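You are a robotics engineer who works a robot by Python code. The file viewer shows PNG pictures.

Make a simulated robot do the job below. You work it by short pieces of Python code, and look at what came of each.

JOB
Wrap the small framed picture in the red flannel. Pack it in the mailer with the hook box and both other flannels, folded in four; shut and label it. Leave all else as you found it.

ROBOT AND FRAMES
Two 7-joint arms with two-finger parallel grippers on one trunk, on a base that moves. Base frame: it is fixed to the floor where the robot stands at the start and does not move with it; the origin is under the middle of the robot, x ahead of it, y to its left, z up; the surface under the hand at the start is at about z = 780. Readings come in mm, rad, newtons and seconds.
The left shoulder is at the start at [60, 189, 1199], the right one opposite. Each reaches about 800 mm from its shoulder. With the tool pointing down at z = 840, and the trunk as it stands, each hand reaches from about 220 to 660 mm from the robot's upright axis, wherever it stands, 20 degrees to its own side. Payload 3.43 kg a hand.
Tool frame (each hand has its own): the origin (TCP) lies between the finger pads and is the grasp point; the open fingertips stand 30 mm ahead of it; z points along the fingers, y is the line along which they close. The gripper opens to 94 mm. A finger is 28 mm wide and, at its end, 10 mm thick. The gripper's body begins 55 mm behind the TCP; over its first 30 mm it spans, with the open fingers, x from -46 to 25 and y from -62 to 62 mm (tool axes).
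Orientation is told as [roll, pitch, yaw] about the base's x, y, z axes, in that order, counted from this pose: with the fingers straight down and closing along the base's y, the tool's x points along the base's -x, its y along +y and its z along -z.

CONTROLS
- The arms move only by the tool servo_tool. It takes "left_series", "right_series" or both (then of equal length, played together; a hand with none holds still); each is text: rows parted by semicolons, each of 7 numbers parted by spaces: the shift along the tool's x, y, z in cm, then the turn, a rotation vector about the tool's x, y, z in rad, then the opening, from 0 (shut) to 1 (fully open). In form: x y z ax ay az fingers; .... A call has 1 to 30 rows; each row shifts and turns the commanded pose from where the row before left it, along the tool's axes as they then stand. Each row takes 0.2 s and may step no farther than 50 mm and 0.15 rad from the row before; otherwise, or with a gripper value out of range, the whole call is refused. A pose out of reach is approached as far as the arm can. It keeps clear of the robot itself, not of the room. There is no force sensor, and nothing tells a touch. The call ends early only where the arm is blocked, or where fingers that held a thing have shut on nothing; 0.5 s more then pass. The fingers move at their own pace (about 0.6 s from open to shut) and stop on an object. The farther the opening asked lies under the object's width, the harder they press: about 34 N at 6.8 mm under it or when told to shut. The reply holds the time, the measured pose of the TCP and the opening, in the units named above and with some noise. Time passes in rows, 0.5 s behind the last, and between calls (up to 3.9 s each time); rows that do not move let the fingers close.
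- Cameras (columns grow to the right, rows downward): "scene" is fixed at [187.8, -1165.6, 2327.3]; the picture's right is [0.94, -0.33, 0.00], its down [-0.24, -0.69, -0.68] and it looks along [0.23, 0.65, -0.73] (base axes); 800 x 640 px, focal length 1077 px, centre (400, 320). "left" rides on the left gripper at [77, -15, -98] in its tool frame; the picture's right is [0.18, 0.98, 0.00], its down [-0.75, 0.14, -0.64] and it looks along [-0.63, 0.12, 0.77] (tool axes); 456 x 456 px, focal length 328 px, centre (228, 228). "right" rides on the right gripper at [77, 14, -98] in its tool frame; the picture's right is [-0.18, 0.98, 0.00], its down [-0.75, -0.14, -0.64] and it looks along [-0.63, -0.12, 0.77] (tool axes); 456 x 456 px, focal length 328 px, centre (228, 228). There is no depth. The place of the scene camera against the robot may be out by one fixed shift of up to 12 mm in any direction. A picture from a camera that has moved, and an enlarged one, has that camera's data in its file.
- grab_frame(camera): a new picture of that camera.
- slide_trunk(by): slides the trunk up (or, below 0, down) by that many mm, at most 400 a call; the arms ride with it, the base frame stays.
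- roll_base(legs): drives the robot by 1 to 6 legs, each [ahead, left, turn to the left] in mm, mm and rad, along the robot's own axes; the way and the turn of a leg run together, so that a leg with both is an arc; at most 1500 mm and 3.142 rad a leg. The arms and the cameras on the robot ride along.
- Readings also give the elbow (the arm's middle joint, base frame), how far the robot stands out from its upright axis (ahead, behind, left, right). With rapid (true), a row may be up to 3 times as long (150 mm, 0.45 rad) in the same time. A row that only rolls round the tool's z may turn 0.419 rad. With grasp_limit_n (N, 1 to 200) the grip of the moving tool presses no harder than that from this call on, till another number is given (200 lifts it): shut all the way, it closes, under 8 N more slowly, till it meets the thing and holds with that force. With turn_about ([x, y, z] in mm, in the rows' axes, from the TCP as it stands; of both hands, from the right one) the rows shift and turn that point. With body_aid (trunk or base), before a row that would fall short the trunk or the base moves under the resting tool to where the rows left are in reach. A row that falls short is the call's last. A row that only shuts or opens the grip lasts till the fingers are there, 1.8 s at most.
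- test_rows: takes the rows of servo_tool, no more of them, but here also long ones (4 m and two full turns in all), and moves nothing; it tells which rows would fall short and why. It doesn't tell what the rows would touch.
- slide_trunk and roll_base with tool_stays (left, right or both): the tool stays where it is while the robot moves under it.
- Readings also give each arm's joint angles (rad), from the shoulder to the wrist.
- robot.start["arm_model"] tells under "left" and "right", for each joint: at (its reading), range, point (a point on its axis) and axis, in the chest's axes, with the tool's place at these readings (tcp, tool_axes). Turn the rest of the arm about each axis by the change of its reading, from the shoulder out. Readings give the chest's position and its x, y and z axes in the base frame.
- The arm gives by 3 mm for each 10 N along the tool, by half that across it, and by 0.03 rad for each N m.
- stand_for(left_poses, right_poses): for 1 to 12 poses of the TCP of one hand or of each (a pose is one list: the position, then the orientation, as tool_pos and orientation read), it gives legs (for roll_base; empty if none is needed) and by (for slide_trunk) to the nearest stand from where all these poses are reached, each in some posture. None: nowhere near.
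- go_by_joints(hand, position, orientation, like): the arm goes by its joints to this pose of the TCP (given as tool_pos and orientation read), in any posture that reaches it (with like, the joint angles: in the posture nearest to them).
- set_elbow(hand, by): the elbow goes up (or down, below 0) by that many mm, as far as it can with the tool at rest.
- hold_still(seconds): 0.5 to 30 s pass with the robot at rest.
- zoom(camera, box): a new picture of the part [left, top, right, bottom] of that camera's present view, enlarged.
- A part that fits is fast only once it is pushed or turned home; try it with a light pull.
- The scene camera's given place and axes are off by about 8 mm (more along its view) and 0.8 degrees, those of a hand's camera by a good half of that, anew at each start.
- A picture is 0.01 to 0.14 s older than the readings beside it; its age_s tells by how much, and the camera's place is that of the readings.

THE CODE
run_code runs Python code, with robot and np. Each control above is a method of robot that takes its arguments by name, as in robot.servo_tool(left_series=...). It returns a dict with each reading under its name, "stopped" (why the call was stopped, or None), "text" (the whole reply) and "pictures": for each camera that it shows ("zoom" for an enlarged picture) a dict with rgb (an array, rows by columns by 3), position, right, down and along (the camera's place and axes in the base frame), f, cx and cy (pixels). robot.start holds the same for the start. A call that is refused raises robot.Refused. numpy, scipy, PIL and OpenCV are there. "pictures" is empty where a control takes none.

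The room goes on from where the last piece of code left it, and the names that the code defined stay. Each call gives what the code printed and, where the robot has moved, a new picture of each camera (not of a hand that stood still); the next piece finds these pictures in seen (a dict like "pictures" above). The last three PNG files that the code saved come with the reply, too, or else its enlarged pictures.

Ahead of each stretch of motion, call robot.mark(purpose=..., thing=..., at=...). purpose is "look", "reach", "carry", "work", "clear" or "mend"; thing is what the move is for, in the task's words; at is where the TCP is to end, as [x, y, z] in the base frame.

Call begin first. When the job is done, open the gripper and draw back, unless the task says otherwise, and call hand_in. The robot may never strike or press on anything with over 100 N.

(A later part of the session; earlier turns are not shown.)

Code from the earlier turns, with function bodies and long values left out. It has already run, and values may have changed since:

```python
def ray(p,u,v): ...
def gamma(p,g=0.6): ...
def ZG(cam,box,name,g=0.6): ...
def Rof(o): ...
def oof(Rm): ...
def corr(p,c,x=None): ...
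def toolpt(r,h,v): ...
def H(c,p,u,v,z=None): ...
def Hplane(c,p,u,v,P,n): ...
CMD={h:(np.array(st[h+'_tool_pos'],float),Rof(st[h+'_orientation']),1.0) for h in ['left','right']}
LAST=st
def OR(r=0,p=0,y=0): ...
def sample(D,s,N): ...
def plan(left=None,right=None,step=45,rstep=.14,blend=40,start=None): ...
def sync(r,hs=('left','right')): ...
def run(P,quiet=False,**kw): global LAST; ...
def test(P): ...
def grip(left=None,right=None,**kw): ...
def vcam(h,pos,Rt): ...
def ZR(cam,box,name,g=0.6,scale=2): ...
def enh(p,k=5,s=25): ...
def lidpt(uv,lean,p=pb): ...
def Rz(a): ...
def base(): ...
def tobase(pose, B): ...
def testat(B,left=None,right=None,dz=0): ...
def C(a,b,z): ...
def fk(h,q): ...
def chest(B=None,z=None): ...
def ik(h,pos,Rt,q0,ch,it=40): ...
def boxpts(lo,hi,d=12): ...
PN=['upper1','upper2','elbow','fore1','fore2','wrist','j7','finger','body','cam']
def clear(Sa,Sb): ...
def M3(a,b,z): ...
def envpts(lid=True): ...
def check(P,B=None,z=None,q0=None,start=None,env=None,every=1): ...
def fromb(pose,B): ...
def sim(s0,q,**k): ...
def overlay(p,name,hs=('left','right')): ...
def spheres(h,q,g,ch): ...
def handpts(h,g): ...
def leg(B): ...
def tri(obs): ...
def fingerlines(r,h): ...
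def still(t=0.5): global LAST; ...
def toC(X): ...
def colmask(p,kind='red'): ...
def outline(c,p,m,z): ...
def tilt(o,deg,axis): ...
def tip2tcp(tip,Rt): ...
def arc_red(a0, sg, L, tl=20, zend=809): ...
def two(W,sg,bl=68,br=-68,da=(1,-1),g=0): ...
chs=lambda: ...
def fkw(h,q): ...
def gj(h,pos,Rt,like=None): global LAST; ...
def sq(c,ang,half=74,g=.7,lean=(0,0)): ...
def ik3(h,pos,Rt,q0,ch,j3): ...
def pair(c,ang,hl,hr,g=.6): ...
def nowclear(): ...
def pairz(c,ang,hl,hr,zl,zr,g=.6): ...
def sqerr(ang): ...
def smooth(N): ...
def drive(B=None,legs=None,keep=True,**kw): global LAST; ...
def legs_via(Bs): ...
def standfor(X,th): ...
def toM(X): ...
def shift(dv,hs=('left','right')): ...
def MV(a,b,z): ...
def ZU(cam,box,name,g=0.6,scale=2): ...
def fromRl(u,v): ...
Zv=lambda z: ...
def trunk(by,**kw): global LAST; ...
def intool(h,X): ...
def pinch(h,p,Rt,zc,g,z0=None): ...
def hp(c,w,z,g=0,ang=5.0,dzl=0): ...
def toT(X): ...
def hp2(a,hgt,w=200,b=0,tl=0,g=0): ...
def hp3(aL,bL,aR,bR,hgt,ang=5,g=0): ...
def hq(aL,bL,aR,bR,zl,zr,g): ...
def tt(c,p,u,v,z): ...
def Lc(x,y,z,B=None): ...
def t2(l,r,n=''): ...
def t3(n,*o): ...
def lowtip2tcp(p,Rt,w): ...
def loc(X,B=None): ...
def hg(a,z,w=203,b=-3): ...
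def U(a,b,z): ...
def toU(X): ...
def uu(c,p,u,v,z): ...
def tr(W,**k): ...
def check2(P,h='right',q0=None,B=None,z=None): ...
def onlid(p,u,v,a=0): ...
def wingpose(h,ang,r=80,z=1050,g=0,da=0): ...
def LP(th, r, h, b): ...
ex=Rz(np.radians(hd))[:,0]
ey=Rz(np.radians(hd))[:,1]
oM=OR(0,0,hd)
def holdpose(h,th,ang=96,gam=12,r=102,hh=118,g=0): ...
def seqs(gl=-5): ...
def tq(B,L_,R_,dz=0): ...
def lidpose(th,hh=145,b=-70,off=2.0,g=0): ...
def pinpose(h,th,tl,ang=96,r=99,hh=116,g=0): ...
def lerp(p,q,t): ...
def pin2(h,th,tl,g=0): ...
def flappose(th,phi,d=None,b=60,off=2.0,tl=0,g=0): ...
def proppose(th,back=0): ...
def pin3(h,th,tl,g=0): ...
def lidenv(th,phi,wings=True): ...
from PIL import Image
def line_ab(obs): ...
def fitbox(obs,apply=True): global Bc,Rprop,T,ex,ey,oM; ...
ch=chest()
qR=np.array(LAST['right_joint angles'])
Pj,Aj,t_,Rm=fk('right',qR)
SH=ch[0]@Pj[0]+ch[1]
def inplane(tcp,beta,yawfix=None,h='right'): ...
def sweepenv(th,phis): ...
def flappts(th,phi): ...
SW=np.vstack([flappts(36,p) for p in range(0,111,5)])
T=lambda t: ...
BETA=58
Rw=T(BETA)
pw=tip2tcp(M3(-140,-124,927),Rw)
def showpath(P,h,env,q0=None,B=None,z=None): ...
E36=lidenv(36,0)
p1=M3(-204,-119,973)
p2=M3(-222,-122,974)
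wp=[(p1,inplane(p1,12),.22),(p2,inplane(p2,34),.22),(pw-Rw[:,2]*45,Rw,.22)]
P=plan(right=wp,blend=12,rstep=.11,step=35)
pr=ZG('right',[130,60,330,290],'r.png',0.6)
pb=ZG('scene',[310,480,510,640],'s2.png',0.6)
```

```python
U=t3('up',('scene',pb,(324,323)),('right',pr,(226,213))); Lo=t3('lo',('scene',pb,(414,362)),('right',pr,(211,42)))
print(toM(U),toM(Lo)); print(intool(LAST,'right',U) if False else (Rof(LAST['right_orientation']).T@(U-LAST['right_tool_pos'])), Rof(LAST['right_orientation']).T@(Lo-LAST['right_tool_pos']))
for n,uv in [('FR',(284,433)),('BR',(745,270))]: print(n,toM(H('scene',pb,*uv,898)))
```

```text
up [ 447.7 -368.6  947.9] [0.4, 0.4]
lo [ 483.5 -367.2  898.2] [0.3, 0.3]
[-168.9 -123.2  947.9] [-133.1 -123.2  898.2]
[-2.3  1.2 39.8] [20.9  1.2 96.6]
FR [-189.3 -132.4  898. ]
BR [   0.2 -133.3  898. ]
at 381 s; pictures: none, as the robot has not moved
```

```python
pw=tip2tcp(M3(-139,-123.0,927),Rw)
robot.mark(purpose='reach',thing='right wing of the mailer lid',at=list(pw))
P=plan(right=[(pw,Rw,.2)],step=25)
P['right']+= [(pw,Rw,.2),(pw,Rw,0)]
r=run(P,grasp_limit_n=20)
pb=ZG('scene',[290,380,540,640],'s2.png',0.6)
```

```text
right [ 451.  -367.6  943.4] [  0.2 -57.9   2.2] w 6.3 err [-1.1  0.6  0.5] j [-0.36, 0.7, 0.79, 1.83, 0.38, -1.18, 0.08]
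t 383.1 stopped None base [-22.7, -302.9, 0.089] chest z 1223.7
at 383 s; pictures: scene, right, s2.png
```

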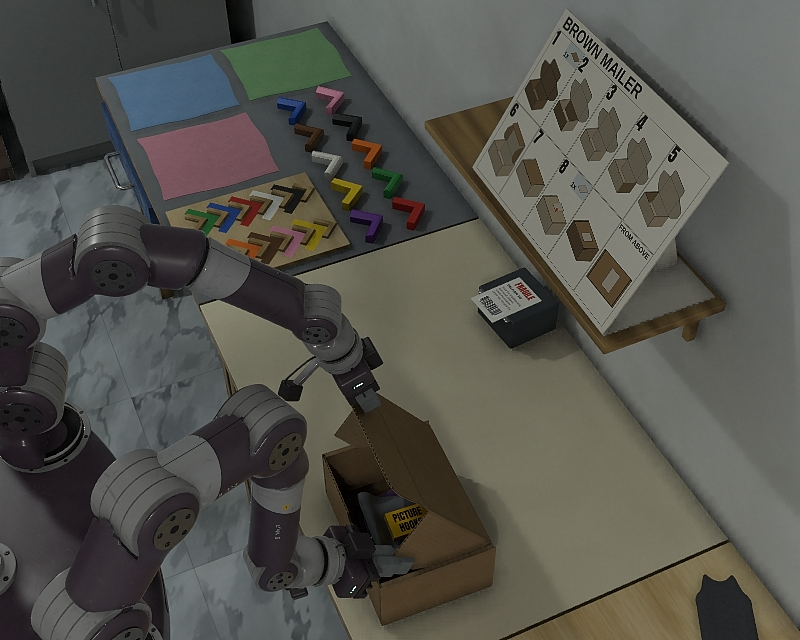

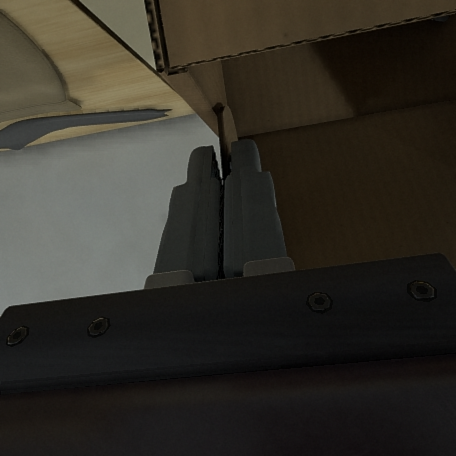

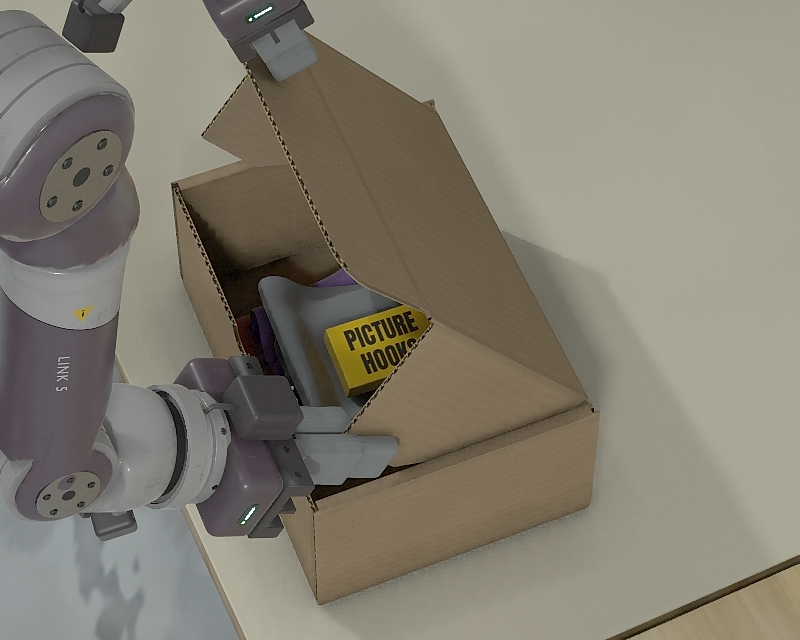

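```python
yaw0=np.degrees(oof(oM))[2]
HC=185.; TH0=36.3
Z3=np.array([0,0,1.])
def Rl(tl,sd=0): return tilt(tilt(OR(0,0,yaw0-90),-tl,ey),sd,ex)
def dirs(al):
    al=np.radians(al); return -np.sin(al)*ex+np.cos(al)*Z3, np.cos(al)*ex+np.sin(al)*Z3
def foldpose(th,phi,tl,w,d,b=15,off=3.0):
    e,n=dirs(th+phi); C=LP(th,0,HC,b); Rt=Rl(tl); rel=th+phi-tl
    yy=np.interp(rel,[80,100],[-(w/2+8),-w/2])
    return C+d*e+off*n-Rt@[0,yy,29.5],Rt,w/94
def wedgepose(th,phi,tl,d1=50,b=15,off=3.0,extra=0):
    e,n=dirs(th+phi); e2,n2=dirs(th); C=LP(th,0,HC,b); Rt=Rl(tl)
    N1=C+d1*e+off*n; y=Rt[:,1]; w=((C+off*n2-N1)@n2)/(y@n2)
    return N1+y*w/2-Rt[:,2]*29.5,Rt,(w+extra)/94
def env_f(th,phi):
    Eo=lidenv(th,0); nl=len(np.arange(0,184,8))*len(np.arange(-120,121,8)); nw=(Eo[:,4]==0).sum()
    return np.vstack([Eo[:nw+nl],flappts(th,phi)])
def qs(P,h,q0=None,B=None,z=None,every=1):
    ch=chest(B,z); q=np.array(LAST[h+'_joint angles'] if q0 is None else q0)
    for i,(p,Rt,g) in enumerate(P):
        q,e=ik(h,p,Rt,q,ch)
        if i%every==0 or i==len(P)-1: print(i,toM(p).round(0),' '.join(f'{x:.2f}' for x in q),round(e),'w',round(g*94))
    return q
W0=86
f0=foldpose(TH0,0,22,W0,58,off=7)
lift=(CMD['left'][0]+[3,0,28],T(20),0.1)
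mid=(M3(-108,28,1162),tilt(OR(0,0,yaw0-70),-22,ey),0.75)
PA=plan(left=[lift,mid,f0],blend=15,rstep=.14)
fold=[foldpose(TH0,ph,np.interp(ph,[0,60,100],[22,12,2]),W0,np.interp(ph,[0,50,70,90],[58,60,58,54])) for ph in range(0,91,6)]
wd=wedgepose(TH0,108,0); print('wedge',toM(wd[0]),wd[2]*94)
q=qs(PA['left'],'left',every=2); q=qs(fold+[wd],'left',q,every=2)
check(PA,env=env_f(TH0,0)); test({'left':PA['left']+fold+[wd]})
```

```text
wedge [-109.2   15.  1036.7] 63.87649860637123
0 [-134.   52. 1144.] -0.31 0.10 0.73 1.34 -0.15 0.64 0.37 0 w 8
2 [-128.   47. 1152.] -0.32 0.12 0.71 1.33 -0.16 0.65 0.13 0 w 22
4 [-123.   42. 1155.] -0.33 0.14 0.69 1.31 -0.17 0.66 -0.12 0 w 35
6 [-117.   37. 1157.] -0.34 0.16 0.67 1.30 -0.18 0.67 -0.36 0 w 48
8 [-112.   32. 1160.] -0.35 0.19 0.65 1.28 -0.18 0.67 -0.61 0 w 61
10 [-107.   25. 1158.] -0.36 0.22 0.63 1.27 -0.19 0.67 -0.86 0 w 74
12 [-103.   17. 1146.] -0.38 0.25 0.63 1.25 -0.20 0.65 -1.06 0 w 84
13 [-102.   15. 1143.] -0.38 0.26 0.63 1.25 -0.20 0.65 -1.10 0 w 86
0 [-105.   15. 1141.] -0.38 0.25 0.64 1.26 -0.21 0.63 -1.09 0 w 86
2 [-113.   15. 1132.] -0.38 0.26 0.64 1.27 -0.19 0.65 -1.11 0 w 86
4 [-120.   15. 1122.] -0.38 0.27 0.65 1.28 -0.17 0.66 -1.12 0 w 86
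6 [-124.   15. 1109.] -0.38 0.29 0.65 1.28 -0.15 0.66 -1.14 0 w 86
8 [-126.   15. 1096.] -0.38 0.33 0.65 1.26 -0.12 0.68 -1.16 0 w 86
10 [-126.   15. 1082.] -0.37 0.37 0.65 1.24 -0.10 0.69 -1.18 0 w 86
12 [-127.   15. 1067.] -0.36 0.43 0.63 1.20 -0.07 0.73 -1.21 0 w 86
14 [-119.   15. 1055.] -0.35 0.52 0.60 1.13 -0.04 0.79 -1.24 0 w 86
16 [-109.   15. 1037.] -0.33 0.68 0.52 1.00 0.00 0.94 -1.29 0 w 64
14 rows {'arms': (85, 13, 'fore2', 'elbow'), 'envleft': (5, 13, 'finger', 'lid'), 'lowleft': (1174, 0, 'upper1')}
31 rows: every row is in reach
at 383 s; pictures: scene
```

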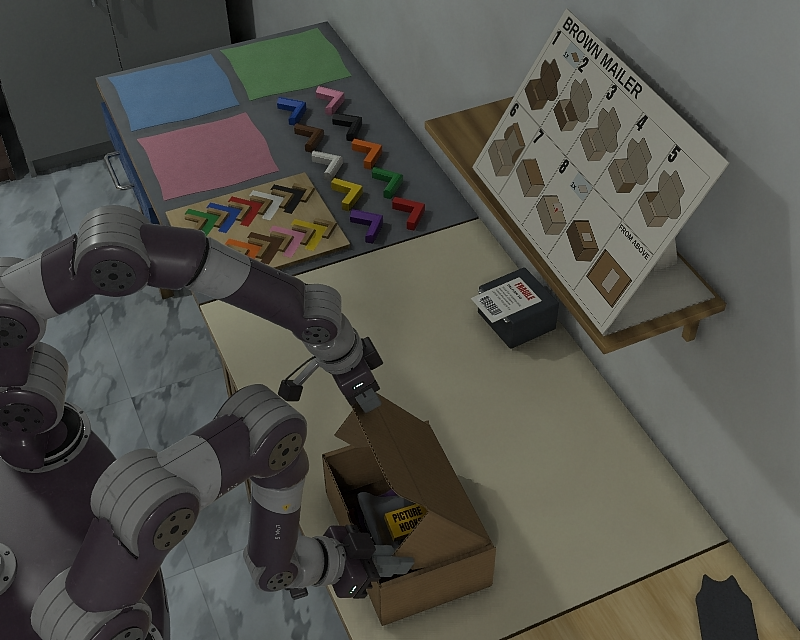

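```python
robot.mark(purpose='reach',thing='tuck flap of the mailer lid',at=list(f0[0]))
r=run(PA,grasp_limit_n=20)
pb=ZG('scene',[290,340,540,600],'s2.png',0.6)
pl=ZU('left',[60,0,400,340],'l.png',0.6)
```

```text
left [ 507.6 -227.6 1144. ] [ 22.1   0.1 -88.1] w 86.2 err [-1.6  0.3  0.6] j [-0.38, 0.26, 0.62, 1.28, -0.21, 0.64, -1.1]
t 386.3 stopped None base [-22.7, -302.9, 0.091] chest z 1223.7
at 386 s; pictures: scene, left, s2.png, l.png
```

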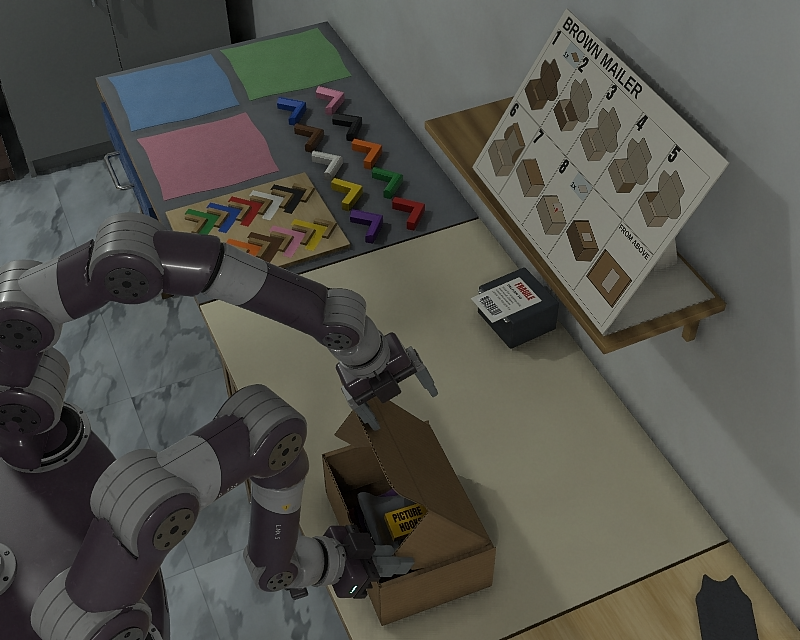

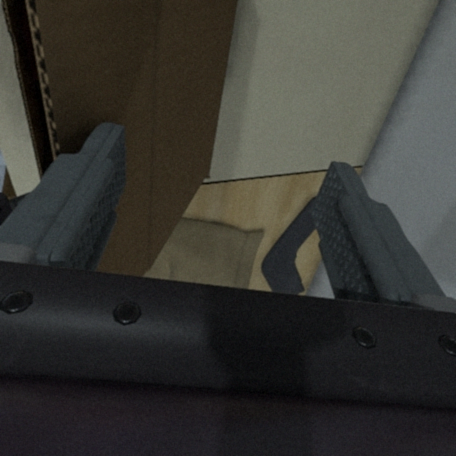

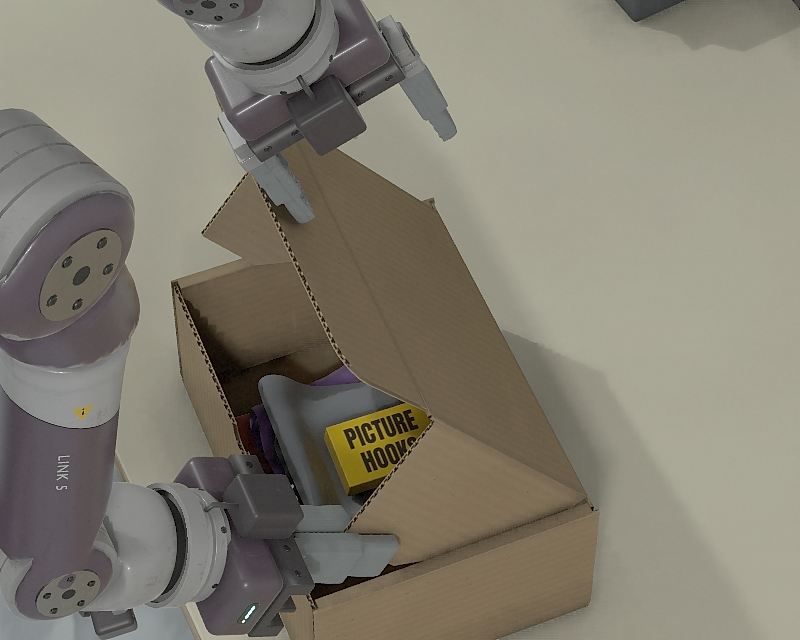

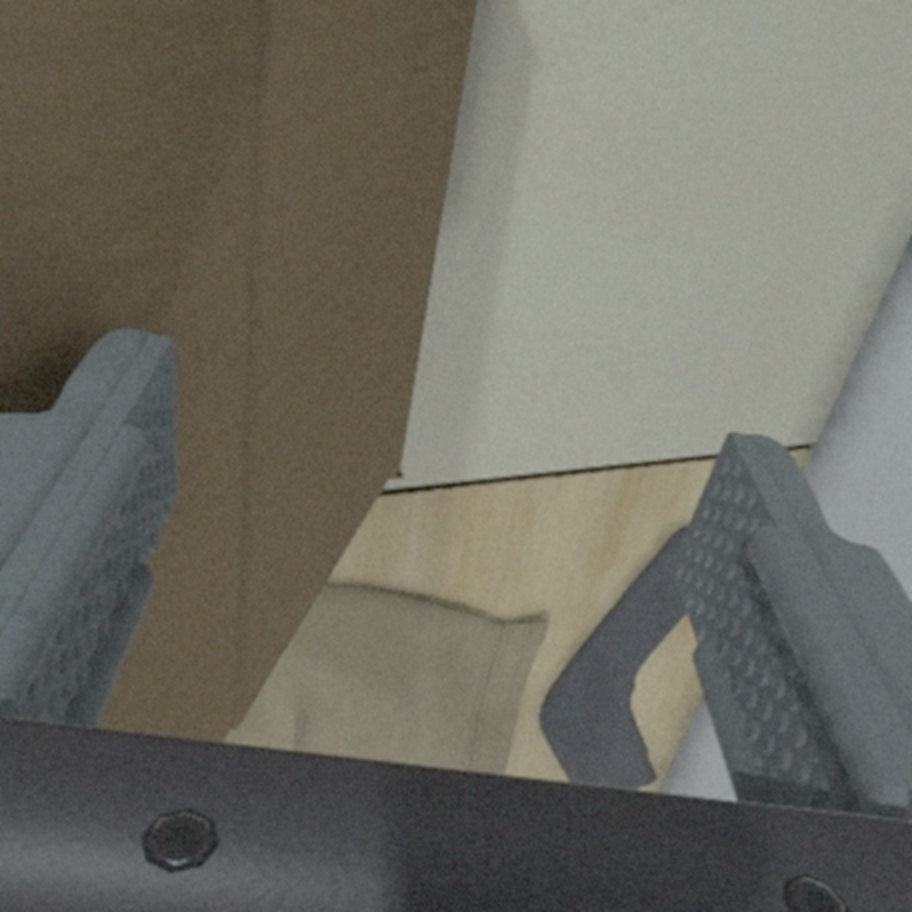

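```python
sl=seen['left']
for nm,o in [('crease',[('left',pl,(264,30)),('left',pl,(250,350)),('left',pl,(241,640)),('scene',pb,(343,256)),('scene',pb,(385,335)),('scene',pb,(415,388))]),
             ('tip',[('left',sl,(30,15)),('left',sl,(54,140)),('scene',pb,(293,258)),('scene',pb,(335,341)),('scene',pb,(272,213))])]:
    x,res=line_ab(o); print(nm,x.round(1),res,np.degrees(np.arctan2(-x[0],x[1]-897)).round(1),np.hypot(x[0],x[1]-897).round(1))
print(t3('corner',('left',pl,(236,728)),('scene',pb,(430,414))), )
for n,uv in [('FL',(172,282)),('BR',(598,509)),('BL',(434,199))]: print(n,toM(H('scene',pb,*uv,898)))
print(toM(H('left',pl,402,473,898)))
print(toM(toolpt(LAST,'left',[0,-51,29.5])))
```

```text
crease [-70.2 884.2] [ 0.5 -0.4  0.1 -2.1 -0.2  2.1] 100.3 71.3
tip [-159.  1108.5] [-0.3  0.3 -0.5  0.8 -0.3] 36.9 264.6
corner [ 506.1 -362.6 1048.2] [0.9, 0.9]
[ 506.1 -362.6 1048.2]
FL [-190.4  134.2  898. ]
BR [  -0.4 -131.7  898. ]
BL [  0.1 133.5 898. ]
[   0.9 -129.9  898. ]
[-139.7   15.7 1097.5]
at 386 s; pictures: none, as the robot has not moved
```

```python
HC=186.5
fold=[foldpose(TH0,ph,np.interp(ph,[0,60,108],[22,13,3]),W0,np.interp(ph,[0,50,70,90],[57,60,58,54])) for ph in range(6,91,7)]
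robot.mark(purpose='work',thing='tuck flap of the mailer lid',at=list(fold[-1][0]))
r=run({'left':fold[:10]})
pb=ZG('scene',[290,340,540,600],'s2.png',0.6)
```

```text
left [ 482.2 -228.4 1075.2] [ 11.2  -0.1 -87.9] w 85.8 err [-0.5  0.6  2.6] j [-0.37, 0.38, 0.63, 1.27, -0.1, 0.68, -1.18]
t 388.7 stopped None base [-22.7, -302.9, 0.091] chest z 1223.5
at 389 s; pictures: scene, left, s2.png
```

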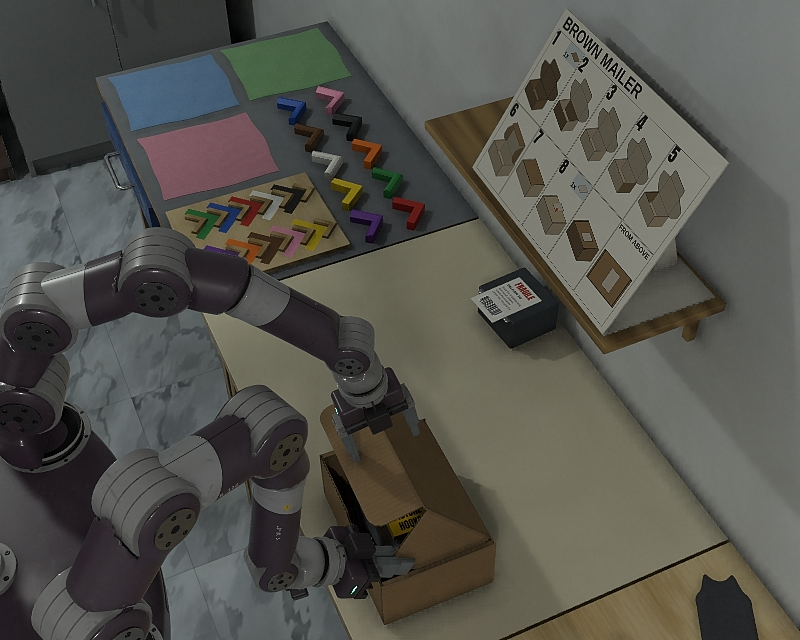

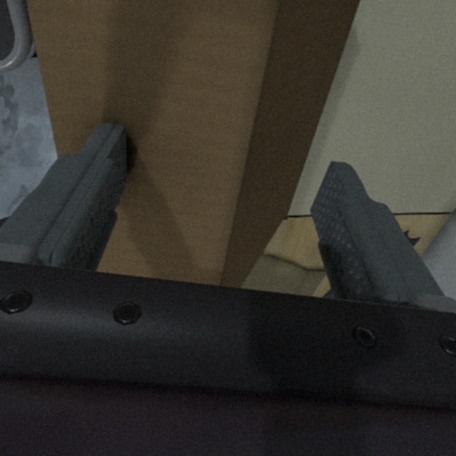

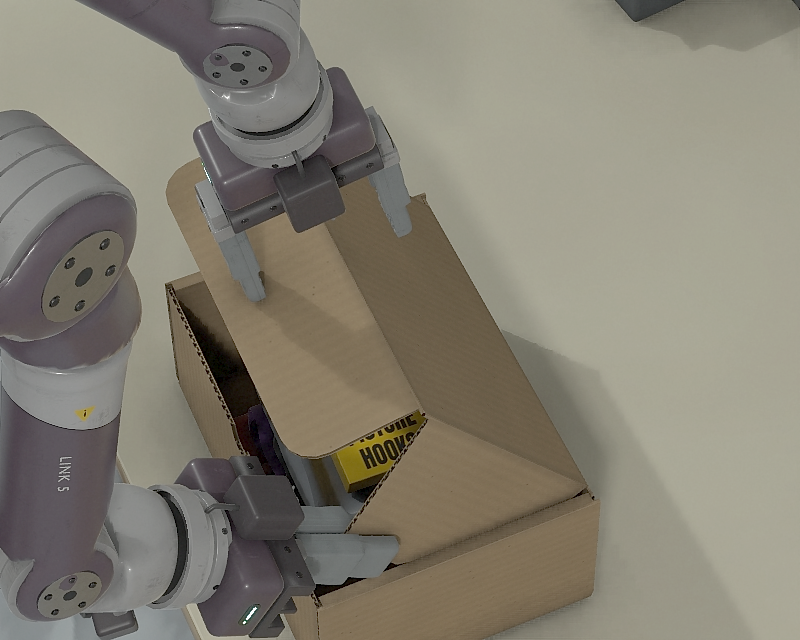

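```python
sl=seen['left']
p1_=ZG('scene',[400,480,520,624],'s1.png',0.6)
pr=robot.grab_frame(camera='right')['pictures']['right']; Image.fromarray(gamma(pr,.55)).resize((912,912),Image.LANCZOS).save('r.png')
for n,uv in [('FL',(166,285)),('BR',(599,498)),('BL',(426,194))]: print(n,toM(H('scene',pb,*uv,898)))
print('BRbot',toM(H('scene',pb,594,599,782)),'FLbot',toM(H('scene',pb,176,378,782)))
print(toM(t3('BR',('scene',pb,(599,498)),('left',sl,(286,218)))))
x,res=line_ab([('left',sl,(36,50)),('left',sl,(55,150)),('scene',pb,(200,272)),('scene',pb,(275,425))]); print('tip',x,res)
for uv in [(425,414)]: print('cornerR',toM(Hplane('scene',pb,*uv,M3(0,-119.5,0),ey)))
for uv in [(278,5),(250,150),(220,283)]: print('crease L',toM(H('left',sl,*uv,1048)))
for uv in [(327,227),(380,325),(418,400)]: print('crease S',toM(H('scene',pb,*uv,1048)))
print(LAST['right_tool_pos'],LAST['right_orientation'],LAST['right_gripper_width'])
```

```text
FL [-194.9  133.4  898. ]
BR [   3.6 -124.7  898. ]
BL [ -3.3 139.6 898. ]
BRbot [   5.1 -129.7  782. ] FLbot [-193.1  138.2  782. ]
BR [ 619.2 -365.1  901. ] [0.0, 0.0]
[   2.6 -126.4  901. ]
tip [-195.2 1031.6] [-0.3  0.3 -1.9  1.9]
cornerR [-114.3 -119.5 1049.9]
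crease L [-117.6   81.  1048. ]
crease L [-115.    29.4 1048. ]
crease L [-113.2  -58.  1048. ]
crease S [-117.1   29.3 1048. ]
crease S [-114.4  -50.6 1048. ]
crease S [-113.9 -107.9 1048. ]
[451.5, -367.9, 942.3] [0.004, -1.011, 0.04] 6.3
at 389 s; pictures: s1.png, r.png
```

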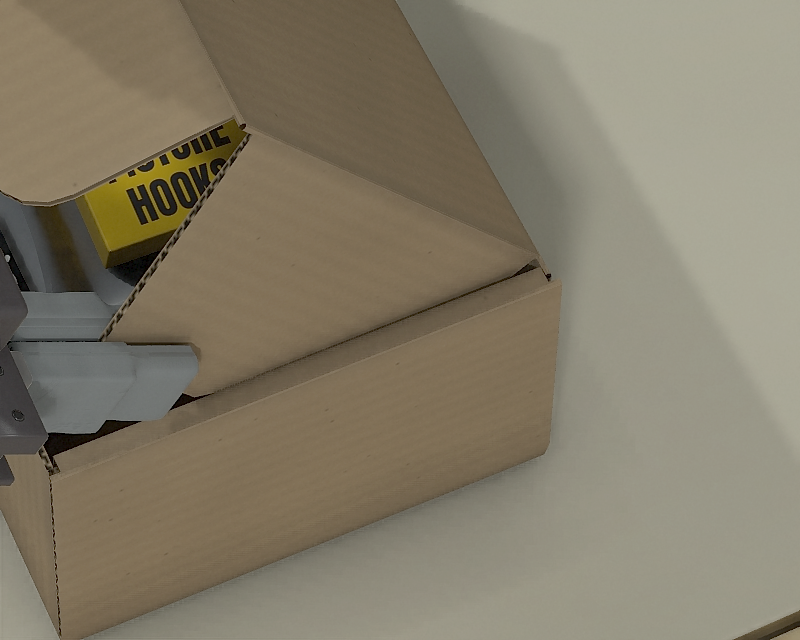

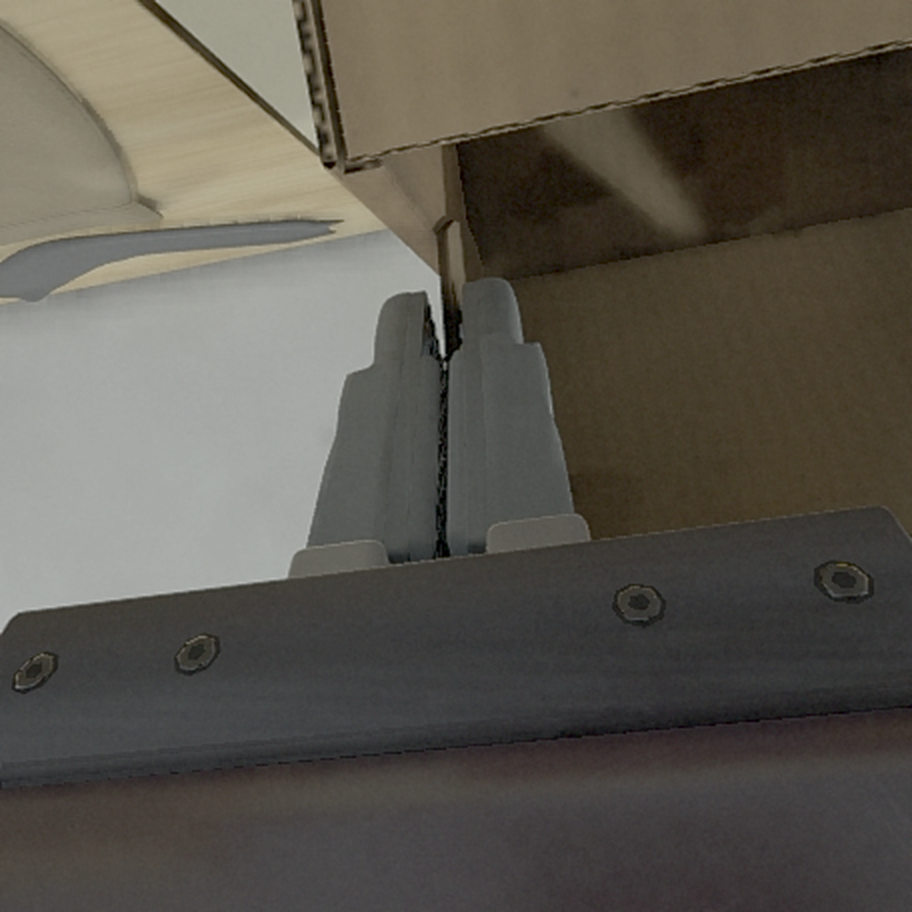

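```python
TH1=37.3; HC=188
W=[]
for ph in (72,78,84,90,96,101,106,110):
    tl=np.interp(ph,[66,110],[11,3]); ex_=np.interp(ph,[66,84,100,110],[12,5,2,-1])
    p,Rt,g=wedgepose(TH1,ph,tl,d1=54,off=1.0)
    p=p+Rt[:,1]*max(ex_,0)/2; g=min(W0,g*94+ex_)/94
    W.append((p,Rt,g)); print(ph,toM(p).round(1),round(g*94,1))
print(toM(CMD['left'][0]))
check({'left':W},env=np.zeros((0,5))); test({'left':W})
q=qs(W,'left',every=3)
ch=chest(); S=spheres('right',np.array(LAST['right_joint angles']),0,ch)
print([ (ph,round(clear(S,flappts(TH1,ph))[0])) for ph in range(66,115,6)])
```

```text
72 [-136.7   15.  1064.6] 68.3
78 [-133.9   15.  1058.8] 68.3
84 [-131.    15.  1053.1] 67.8
90 [-127.2   15.  1047.8] 67.8
96 [-123.3   15.  1042.9] 67.2
101 [-120.   15. 1039.] 66.1
106 [-117.    15.  1035.4] 64.0
110 [-114.    15.  1032.8] 62.0
[-128.5   15.  1072.6]
8 rows {'arms': (71, 7, 'elbow', 'elbow'), 'lowleft': (1085, 7, 'body')}
8 rows: every row is in reach
0 [-137.   15. 1065.] -0.38 0.40 0.64 1.27 -0.09 0.68 -1.18 0 w 68
3 [-127.   15. 1048.] -0.36 0.50 0.61 1.19 -0.05 0.74 -1.23 0 w 68
6 [-117.   15. 1035.] -0.35 0.60 0.56 1.10 -0.03 0.81 -1.26 0 w 64
7 [-114.   15. 1033.] -0.34 0.63 0.55 1.08 -0.02 0.84 -1.26 0 w 62
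[(66, 15), (72, 11), (78, 13), (84, 19), (90, 26), (96, 29), (102, 27), (108, 26), (114, 27)]
at 389 s; pictures: scene
```

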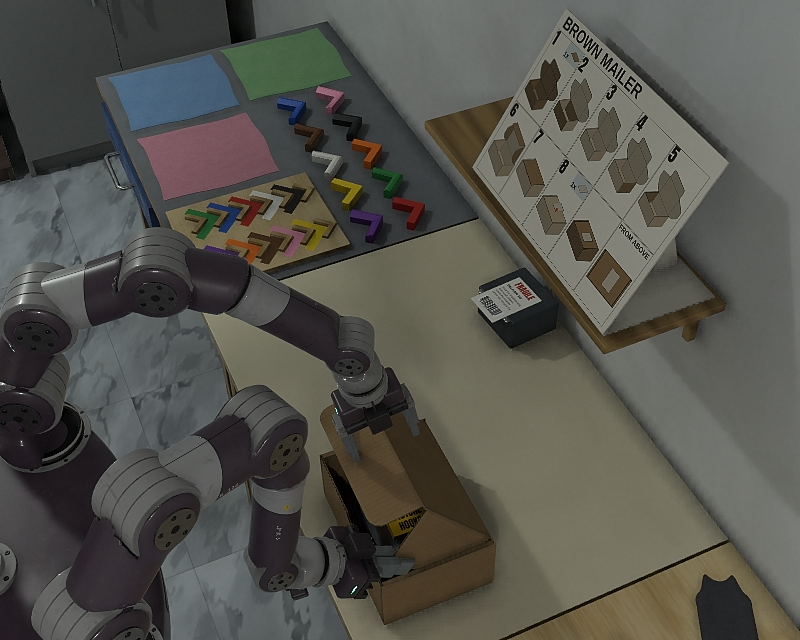

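```python
W=[]
for ph,w in zip((72,78,84,90,96,101,106,110),(82.5,79,75.5,72,68.5,68.5,65,61.8)):
    tl=np.interp(ph,[66,110],[11,3]); p,Rt,g=wedgepose(TH1,ph,tl,d1=54,off=1.0)
    p=p+Rt[:,1]*max(w-g*94,0)/2
    W.append((p,Rt,w/94)); print(ph,toM(p).round(1),w)
robot.mark(purpose='work',thing='tuck flap of the mailer lid',at=list(W[-1][0]))
r=run({'left':W})
pb=ZG('scene',[290,360,540,620],'s2.png',0.6)
pr=robot.grab_frame(camera='right')['pictures']['right']; Image.fromarray(gamma(pr,.55)).resize((912,912),Image.LANCZOS).save('r.png')
```

```text
72 [-129.7   15.  1065.8] 82.5
78 [-128.7   15.  1059.6] 79
84 [-127.1   15.  1053.7] 75.5
90 [-125.1   15.  1048.1] 72
96 [-122.7   15.  1042.9] 68.5
101 [-118.8   15.  1039.1] 68.5
106 [-116.5   15.  1035.4] 65
110 [-114.    15.  1032.8] 61.8
left [ 496.7 -228.2 1037.6] [  3.6   0.1 -87.8] w 60.8 err [-0.5  0.2  4.8] j [-0.34, 0.6, 0.55, 1.1, -0.03, 0.83, -1.26]
t 390.9 stopped None base [-22.7, -302.9, 0.089] chest z 1223.6
at 391 s; pictures: scene, left, s2.png, r.png
```

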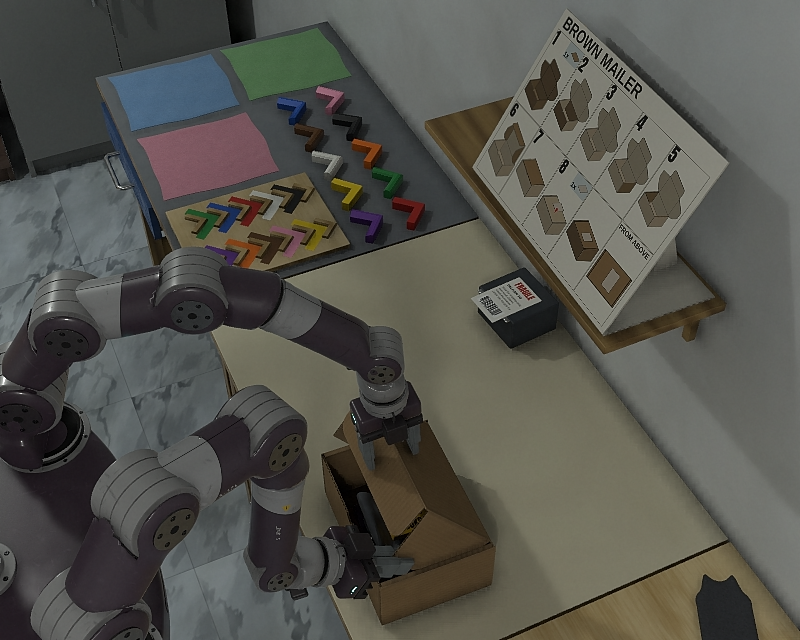

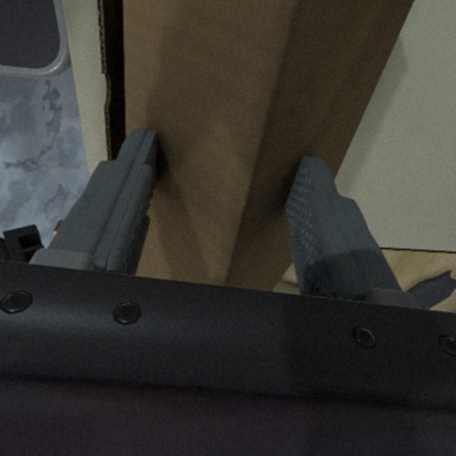

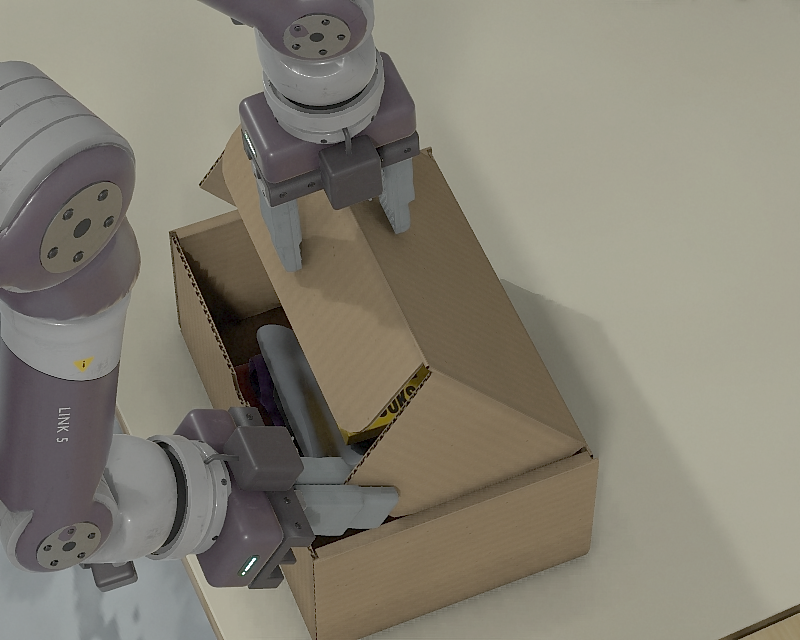

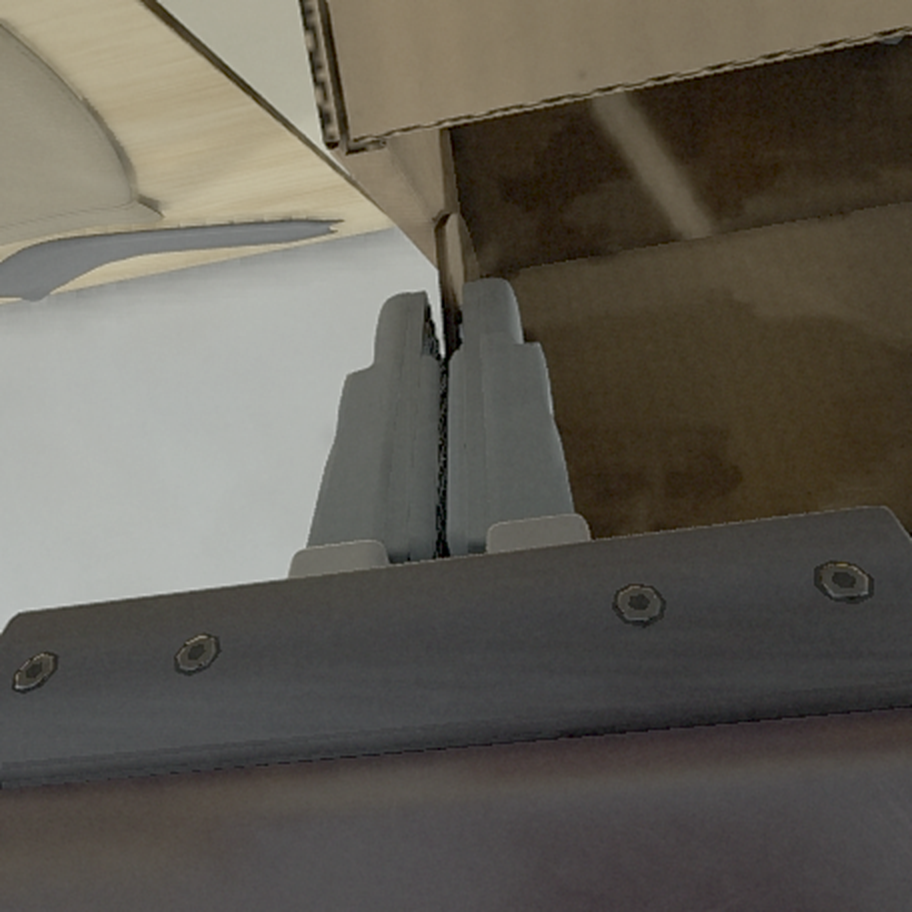

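```python
p2_=ZG('scene',[345,430,465,580],'s1.png',0.6)
pl=ZU('left',[60,0,400,340],'l.png',0.6)
sl=seen['left']
for n,uv in [('FL',(169,232)),('BR',(599,459)),('BL',(430,148)),('FR',(315,560))]: print(n,toM(H('scene',pb,*uv,898)))
print(LAST['right_tool_pos'],LAST['right_orientation'],LAST['right_gripper_width'])
```

```text
FL [-192.1  135.5  898. ]
BR [   0.4 -131.4  898. ]
BL [ -1.9 135.9 898. ]
FR [-189.6 -131.   898. ]
[451.1, -368.1, 942.6] [0.004, -1.011, 0.04] 6.3
at 391 s; pictures: s1.png, l.png
```

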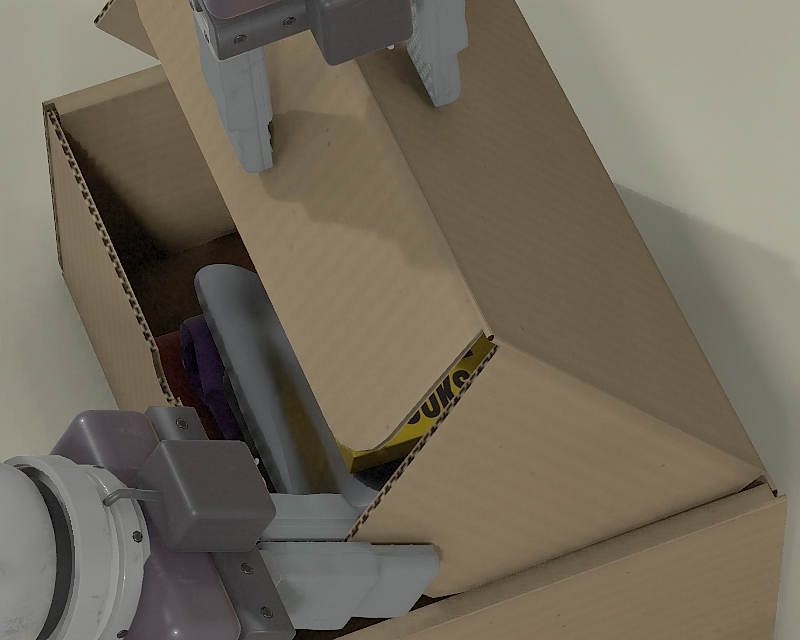

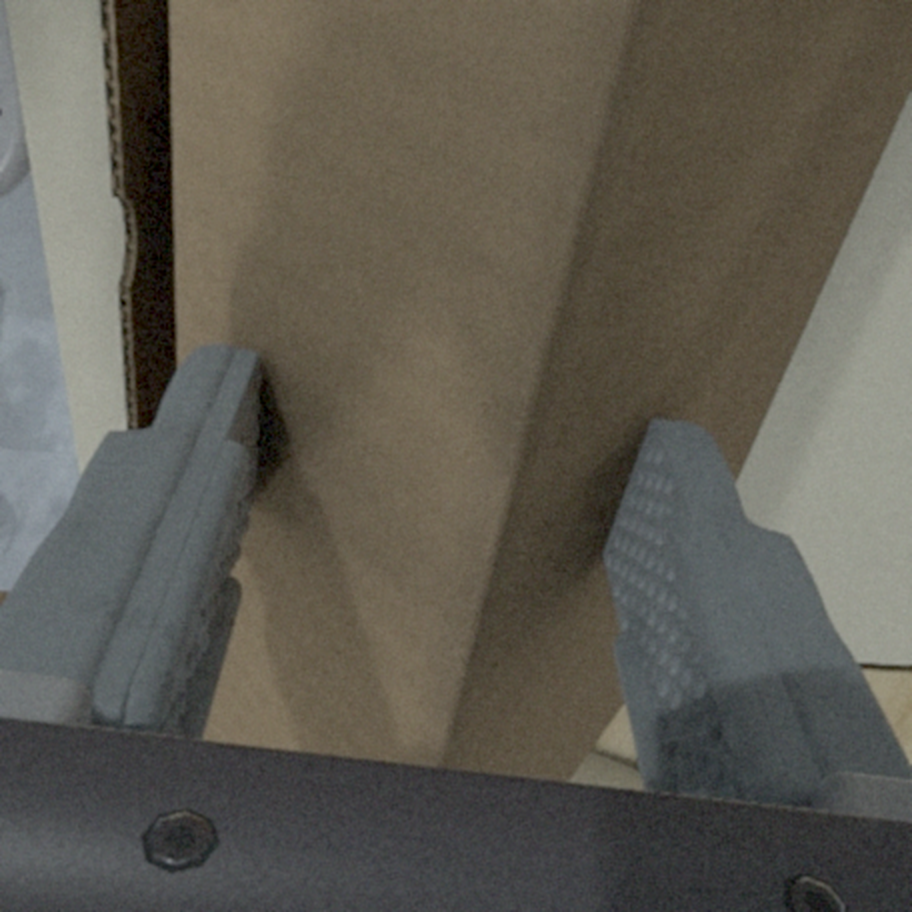

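```python
def ray2(c,p,uv):
    o,d=ray(corr(p,c),*uv); om=toM(o); dm=np.array([d@ex,d@ey,d[2]]); return om,dm
def on_circle(c,p,uv,cen,R):
    o,d=ray2(c,p,uv); oo=o[[0,2]]-cen; dd=d[[0,2]]; A=dd@dd; Bq=2*oo@dd; Cq=oo@oo-R*R; D=Bq*Bq-4*A*Cq
    return [(o+d*t).round(1) for t in ((-Bq-np.sqrt(D))/(2*A),(-Bq+np.sqrt(D))/(2*A))]
hinge=np.array([-1.,897])
for uv in [(632,10),(545,380),(445,750)]: print('crease',on_circle('left',pl,uv,hinge,187)[0])
for uv in [(365,75),(425,205),(486,330)]: print('creaseS',on_circle('scene',p2_,uv,hinge,187)[0])
Cc=on_circle('left',pl,(545,380),hinge,187)[0][[0,2]]
for c,p,uv in [('left',pl,(169,20)),('left',pl,(176,330)),('scene',p2_,(165,70)),('scene',p2_,(240,232)),('scene',p2_,(320,405))]:
    X=on_circle(c,p,uv,Cc,78)[1]; v=X[[0,2]]-Cc; print('tip',X,np.degrees(np.arctan2(-v[0],v[1])).round(1),np.hypot(*(X[[0,2]]-hinge)).round(1))
print('theta',np.degrees(np.arctan2(-(Cc-hinge)[0],(Cc-hinge)[1])))
print('front wall',[toM(H('left',pl,*uv,898)).round(1) for uv in [(112,60),(128,400)]])
print(toM(toolpt(LAST,'left',[0,-30.4,29.5])),toM(toolpt(LAST,'left',[0,30.4,29.5])))
```

```text
crease [-111.2   84.6 1048.1]
crease [-110.3   51.6 1048.7]
crease [-110.3   -8.4 1048.8]
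creaseS [-111.6   -3.7 1047.8]
creaseS [-112.8  -62.  1046.9]
creaseS [-112.9 -116.3 1046.8]
tip [-159.2   68.3  987.9] 141.2 182.5
tip [-158.9   23.6  987.7] 141.5 182.1
tip [-163.1   65.4  991.3] 137.4 187.5
tip [-162.7  -11.4  990.9] 137.8 187.0
tip [-162.4  -88.6  990.7] 138.1 186.6
theta 35.77278723136801
front wall [array([-187.7,   44.9,  898. ]), array([-188.3,  -40.1,  898. ])]
[-143.    15.3 1006.2] [ -82.3   15.3 1010.1]
at 391 s; pictures: none, as the robot has not moved
```

```python
c=CMD['left']
r=run({'left':[(c[0]+ex*1.8+Z3*0.5,c[1],57.5/94),(c[0]+ex*3.6+Z3*1.5,c[1],53.5/94),(c[0]+ex*3.6+Z3*3.0,c[1],53.5/94)]})
p2_=ZG('scene',[345,430,465,580],'s1.png',0.6)
pl=ZU('left',[60,0,400,340],'l.png',0.6)
```

```text
!! time: 392.5
left_tool_pos: [499.7, -227.9, 1038.5]
left_orientation: [0.052, -0.002, -1.524]
left_gripper_width: 53.5
left_joint angles: [-0.34, 0.618, 0.539, 1.086, -0.019, 0.846, -1.262]
left_elbow: [261.0, -169.9, 1386.0]
right_tool_pos: [451.7, -367.9, 943.8]
right_orientation: [0.005, -1.011, 0.039]
right_gripper_width: 6.3
right_joint angles: [-0.36, 0.693, 0.787, 1.834, 0.37, -1.173, 0.077]
right_elbow: [288.1, -370.0, 1326.0]
left joints allow a turn about the tool's z of: [1.745, -4.189]
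trunk travel left (down, up): [-796.0, 194.0]
robot x, y, heading: [-22.7, -302.9, 0.091]
stands out: [580.0, 260.0, 270.0, 270.0]
chest position: [-23.6, -301.4, 1223.6]
chest axes: [[0.996, 0.0898, -0.0016], [-0.0898, 0.996, 0.0001], [0.0016, 0.0, 1.0]]
stopped in row 3 (left hand): the held thing left the tool; the commanded pose is now the measured one
left [ 499.7 -227.9 1038.5] [  3.   -0.1 -87.3] w 53.5 err [-1.1  0.3  2.7] j [-0.34, 0.62, 0.54, 1.09, -0.02, 0.85, -1.26]
t 392.5 stopped stopped in row 3 (left hand): the held thing left the tool; the commanded pose is now the measured one base [-22.7, -302.9, 0.091] chest z 1223.6
at 392 s; pictures: scene, left, s1.png, l.png
```

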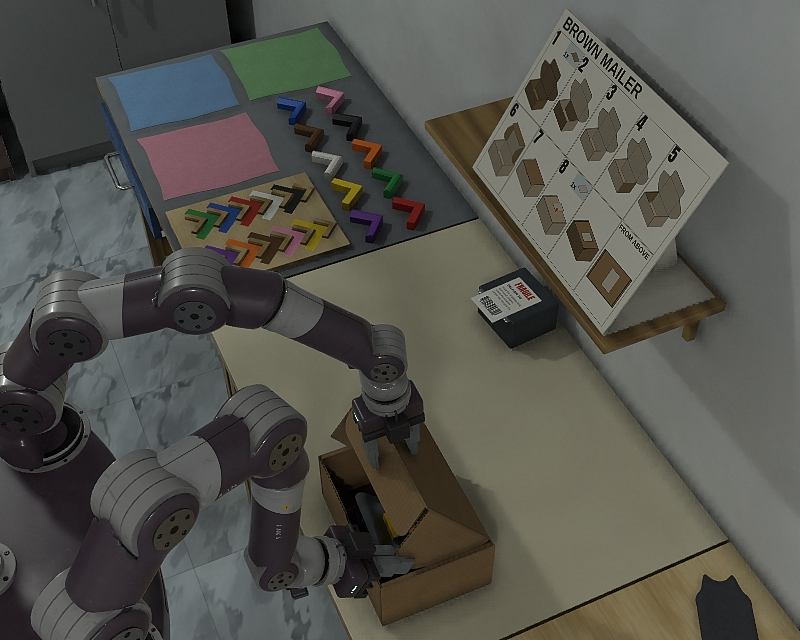

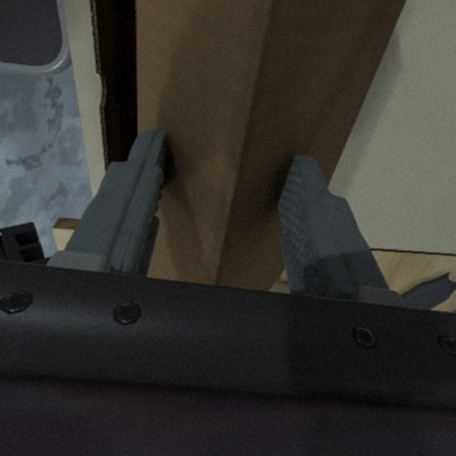

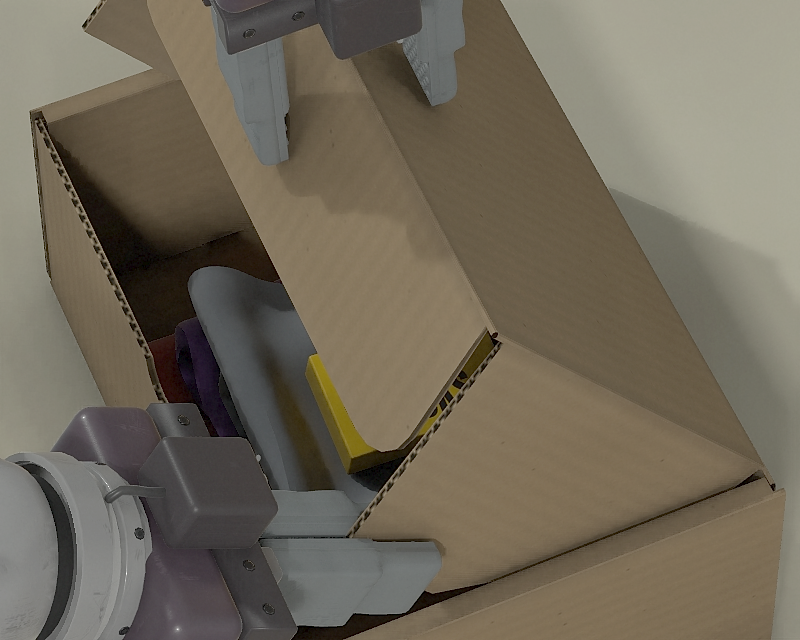

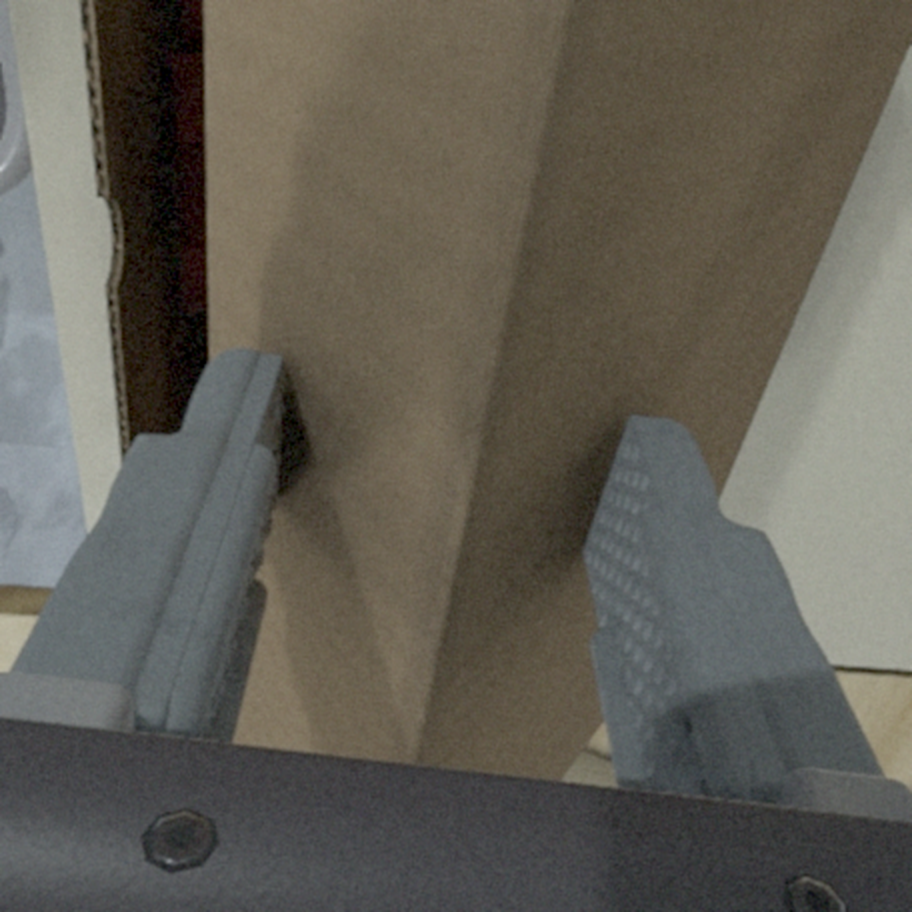

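```python
for n,uv in [('FL',(30,113)),('BR',(785,490))]: print(n,toM(H('scene',p2_,*uv,898)))
hinge=np.array([-2.5,897])
for uv in [(568,10),(492,380),(417,750)]: print('crease',on_circle('left',pl,uv,hinge,187)[0])
for uv in [(360,75),(425,205),(489,325)]: print('creaseS',on_circle('scene',p2_,uv,hinge,187)[0])
Cc=on_circle('left',pl,(492,380),hinge,187)[0][[0,2]]
for c,p,uv in [('left',pl,(204,20)),('left',pl,(209,330)),('scene',p2_,(176,70)),('scene',p2_,(253,232)),('scene',p2_,(340,405))]:
    X=on_circle(c,p,uv,Cc,78)[1]; v=X[[0,2]]-Cc; print('tip',X,np.degrees(np.arctan2(-v[0],v[1])).round(1),np.hypot(*(X[[0,2]]-hinge)).round(1))
print('theta',np.degrees(np.arctan2(-(Cc-hinge)[0],(Cc-hinge)[1])))
print('front wall',[toM(H('left',pl,*uv,898)).round(1) for uv in [(94,60),(121,400)]])
print(toM(toolpt(LAST,'left',[0,-26.7,29.5])),toM(toolpt(LAST,'left',[0,26.7,29.5])))
pb=ZG('scene',[290,360,540,620],'s2.png',0.6)
```

```text
FL [-197.9  133.   898. ]
BR [   0.8 -128.5  898. ]
crease [-114.    83.6 1047.1]
crease [-113.1   50.  1047.8]
crease [-111.3   -9.8 1049.1]
creaseS [-113.2   -3.  1047.7]
creaseS [-113.   -62.6 1047.9]
creaseS [-111.8 -116.  1048.7]
tip [-154.    67.6  981.4] 148.4 173.4
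tip [-152.7   20.2  980.6] 149.5 171.9
tip [-157.7   69.3  983.8] 145.1 177.8
tip [-156.7   -8.   983.1] 146.0 176.6
tip [-153.9  -85.5  981.3] 148.5 173.3
theta 36.25713192358002
front wall [array([-191.1,   43. ,  898. ]), array([-189. ,  -42.5,  898. ])]
[-136.6   15.1 1007.7] [ -83.3   15.6 1010.4]
at 392 s; pictures: s2.png
```

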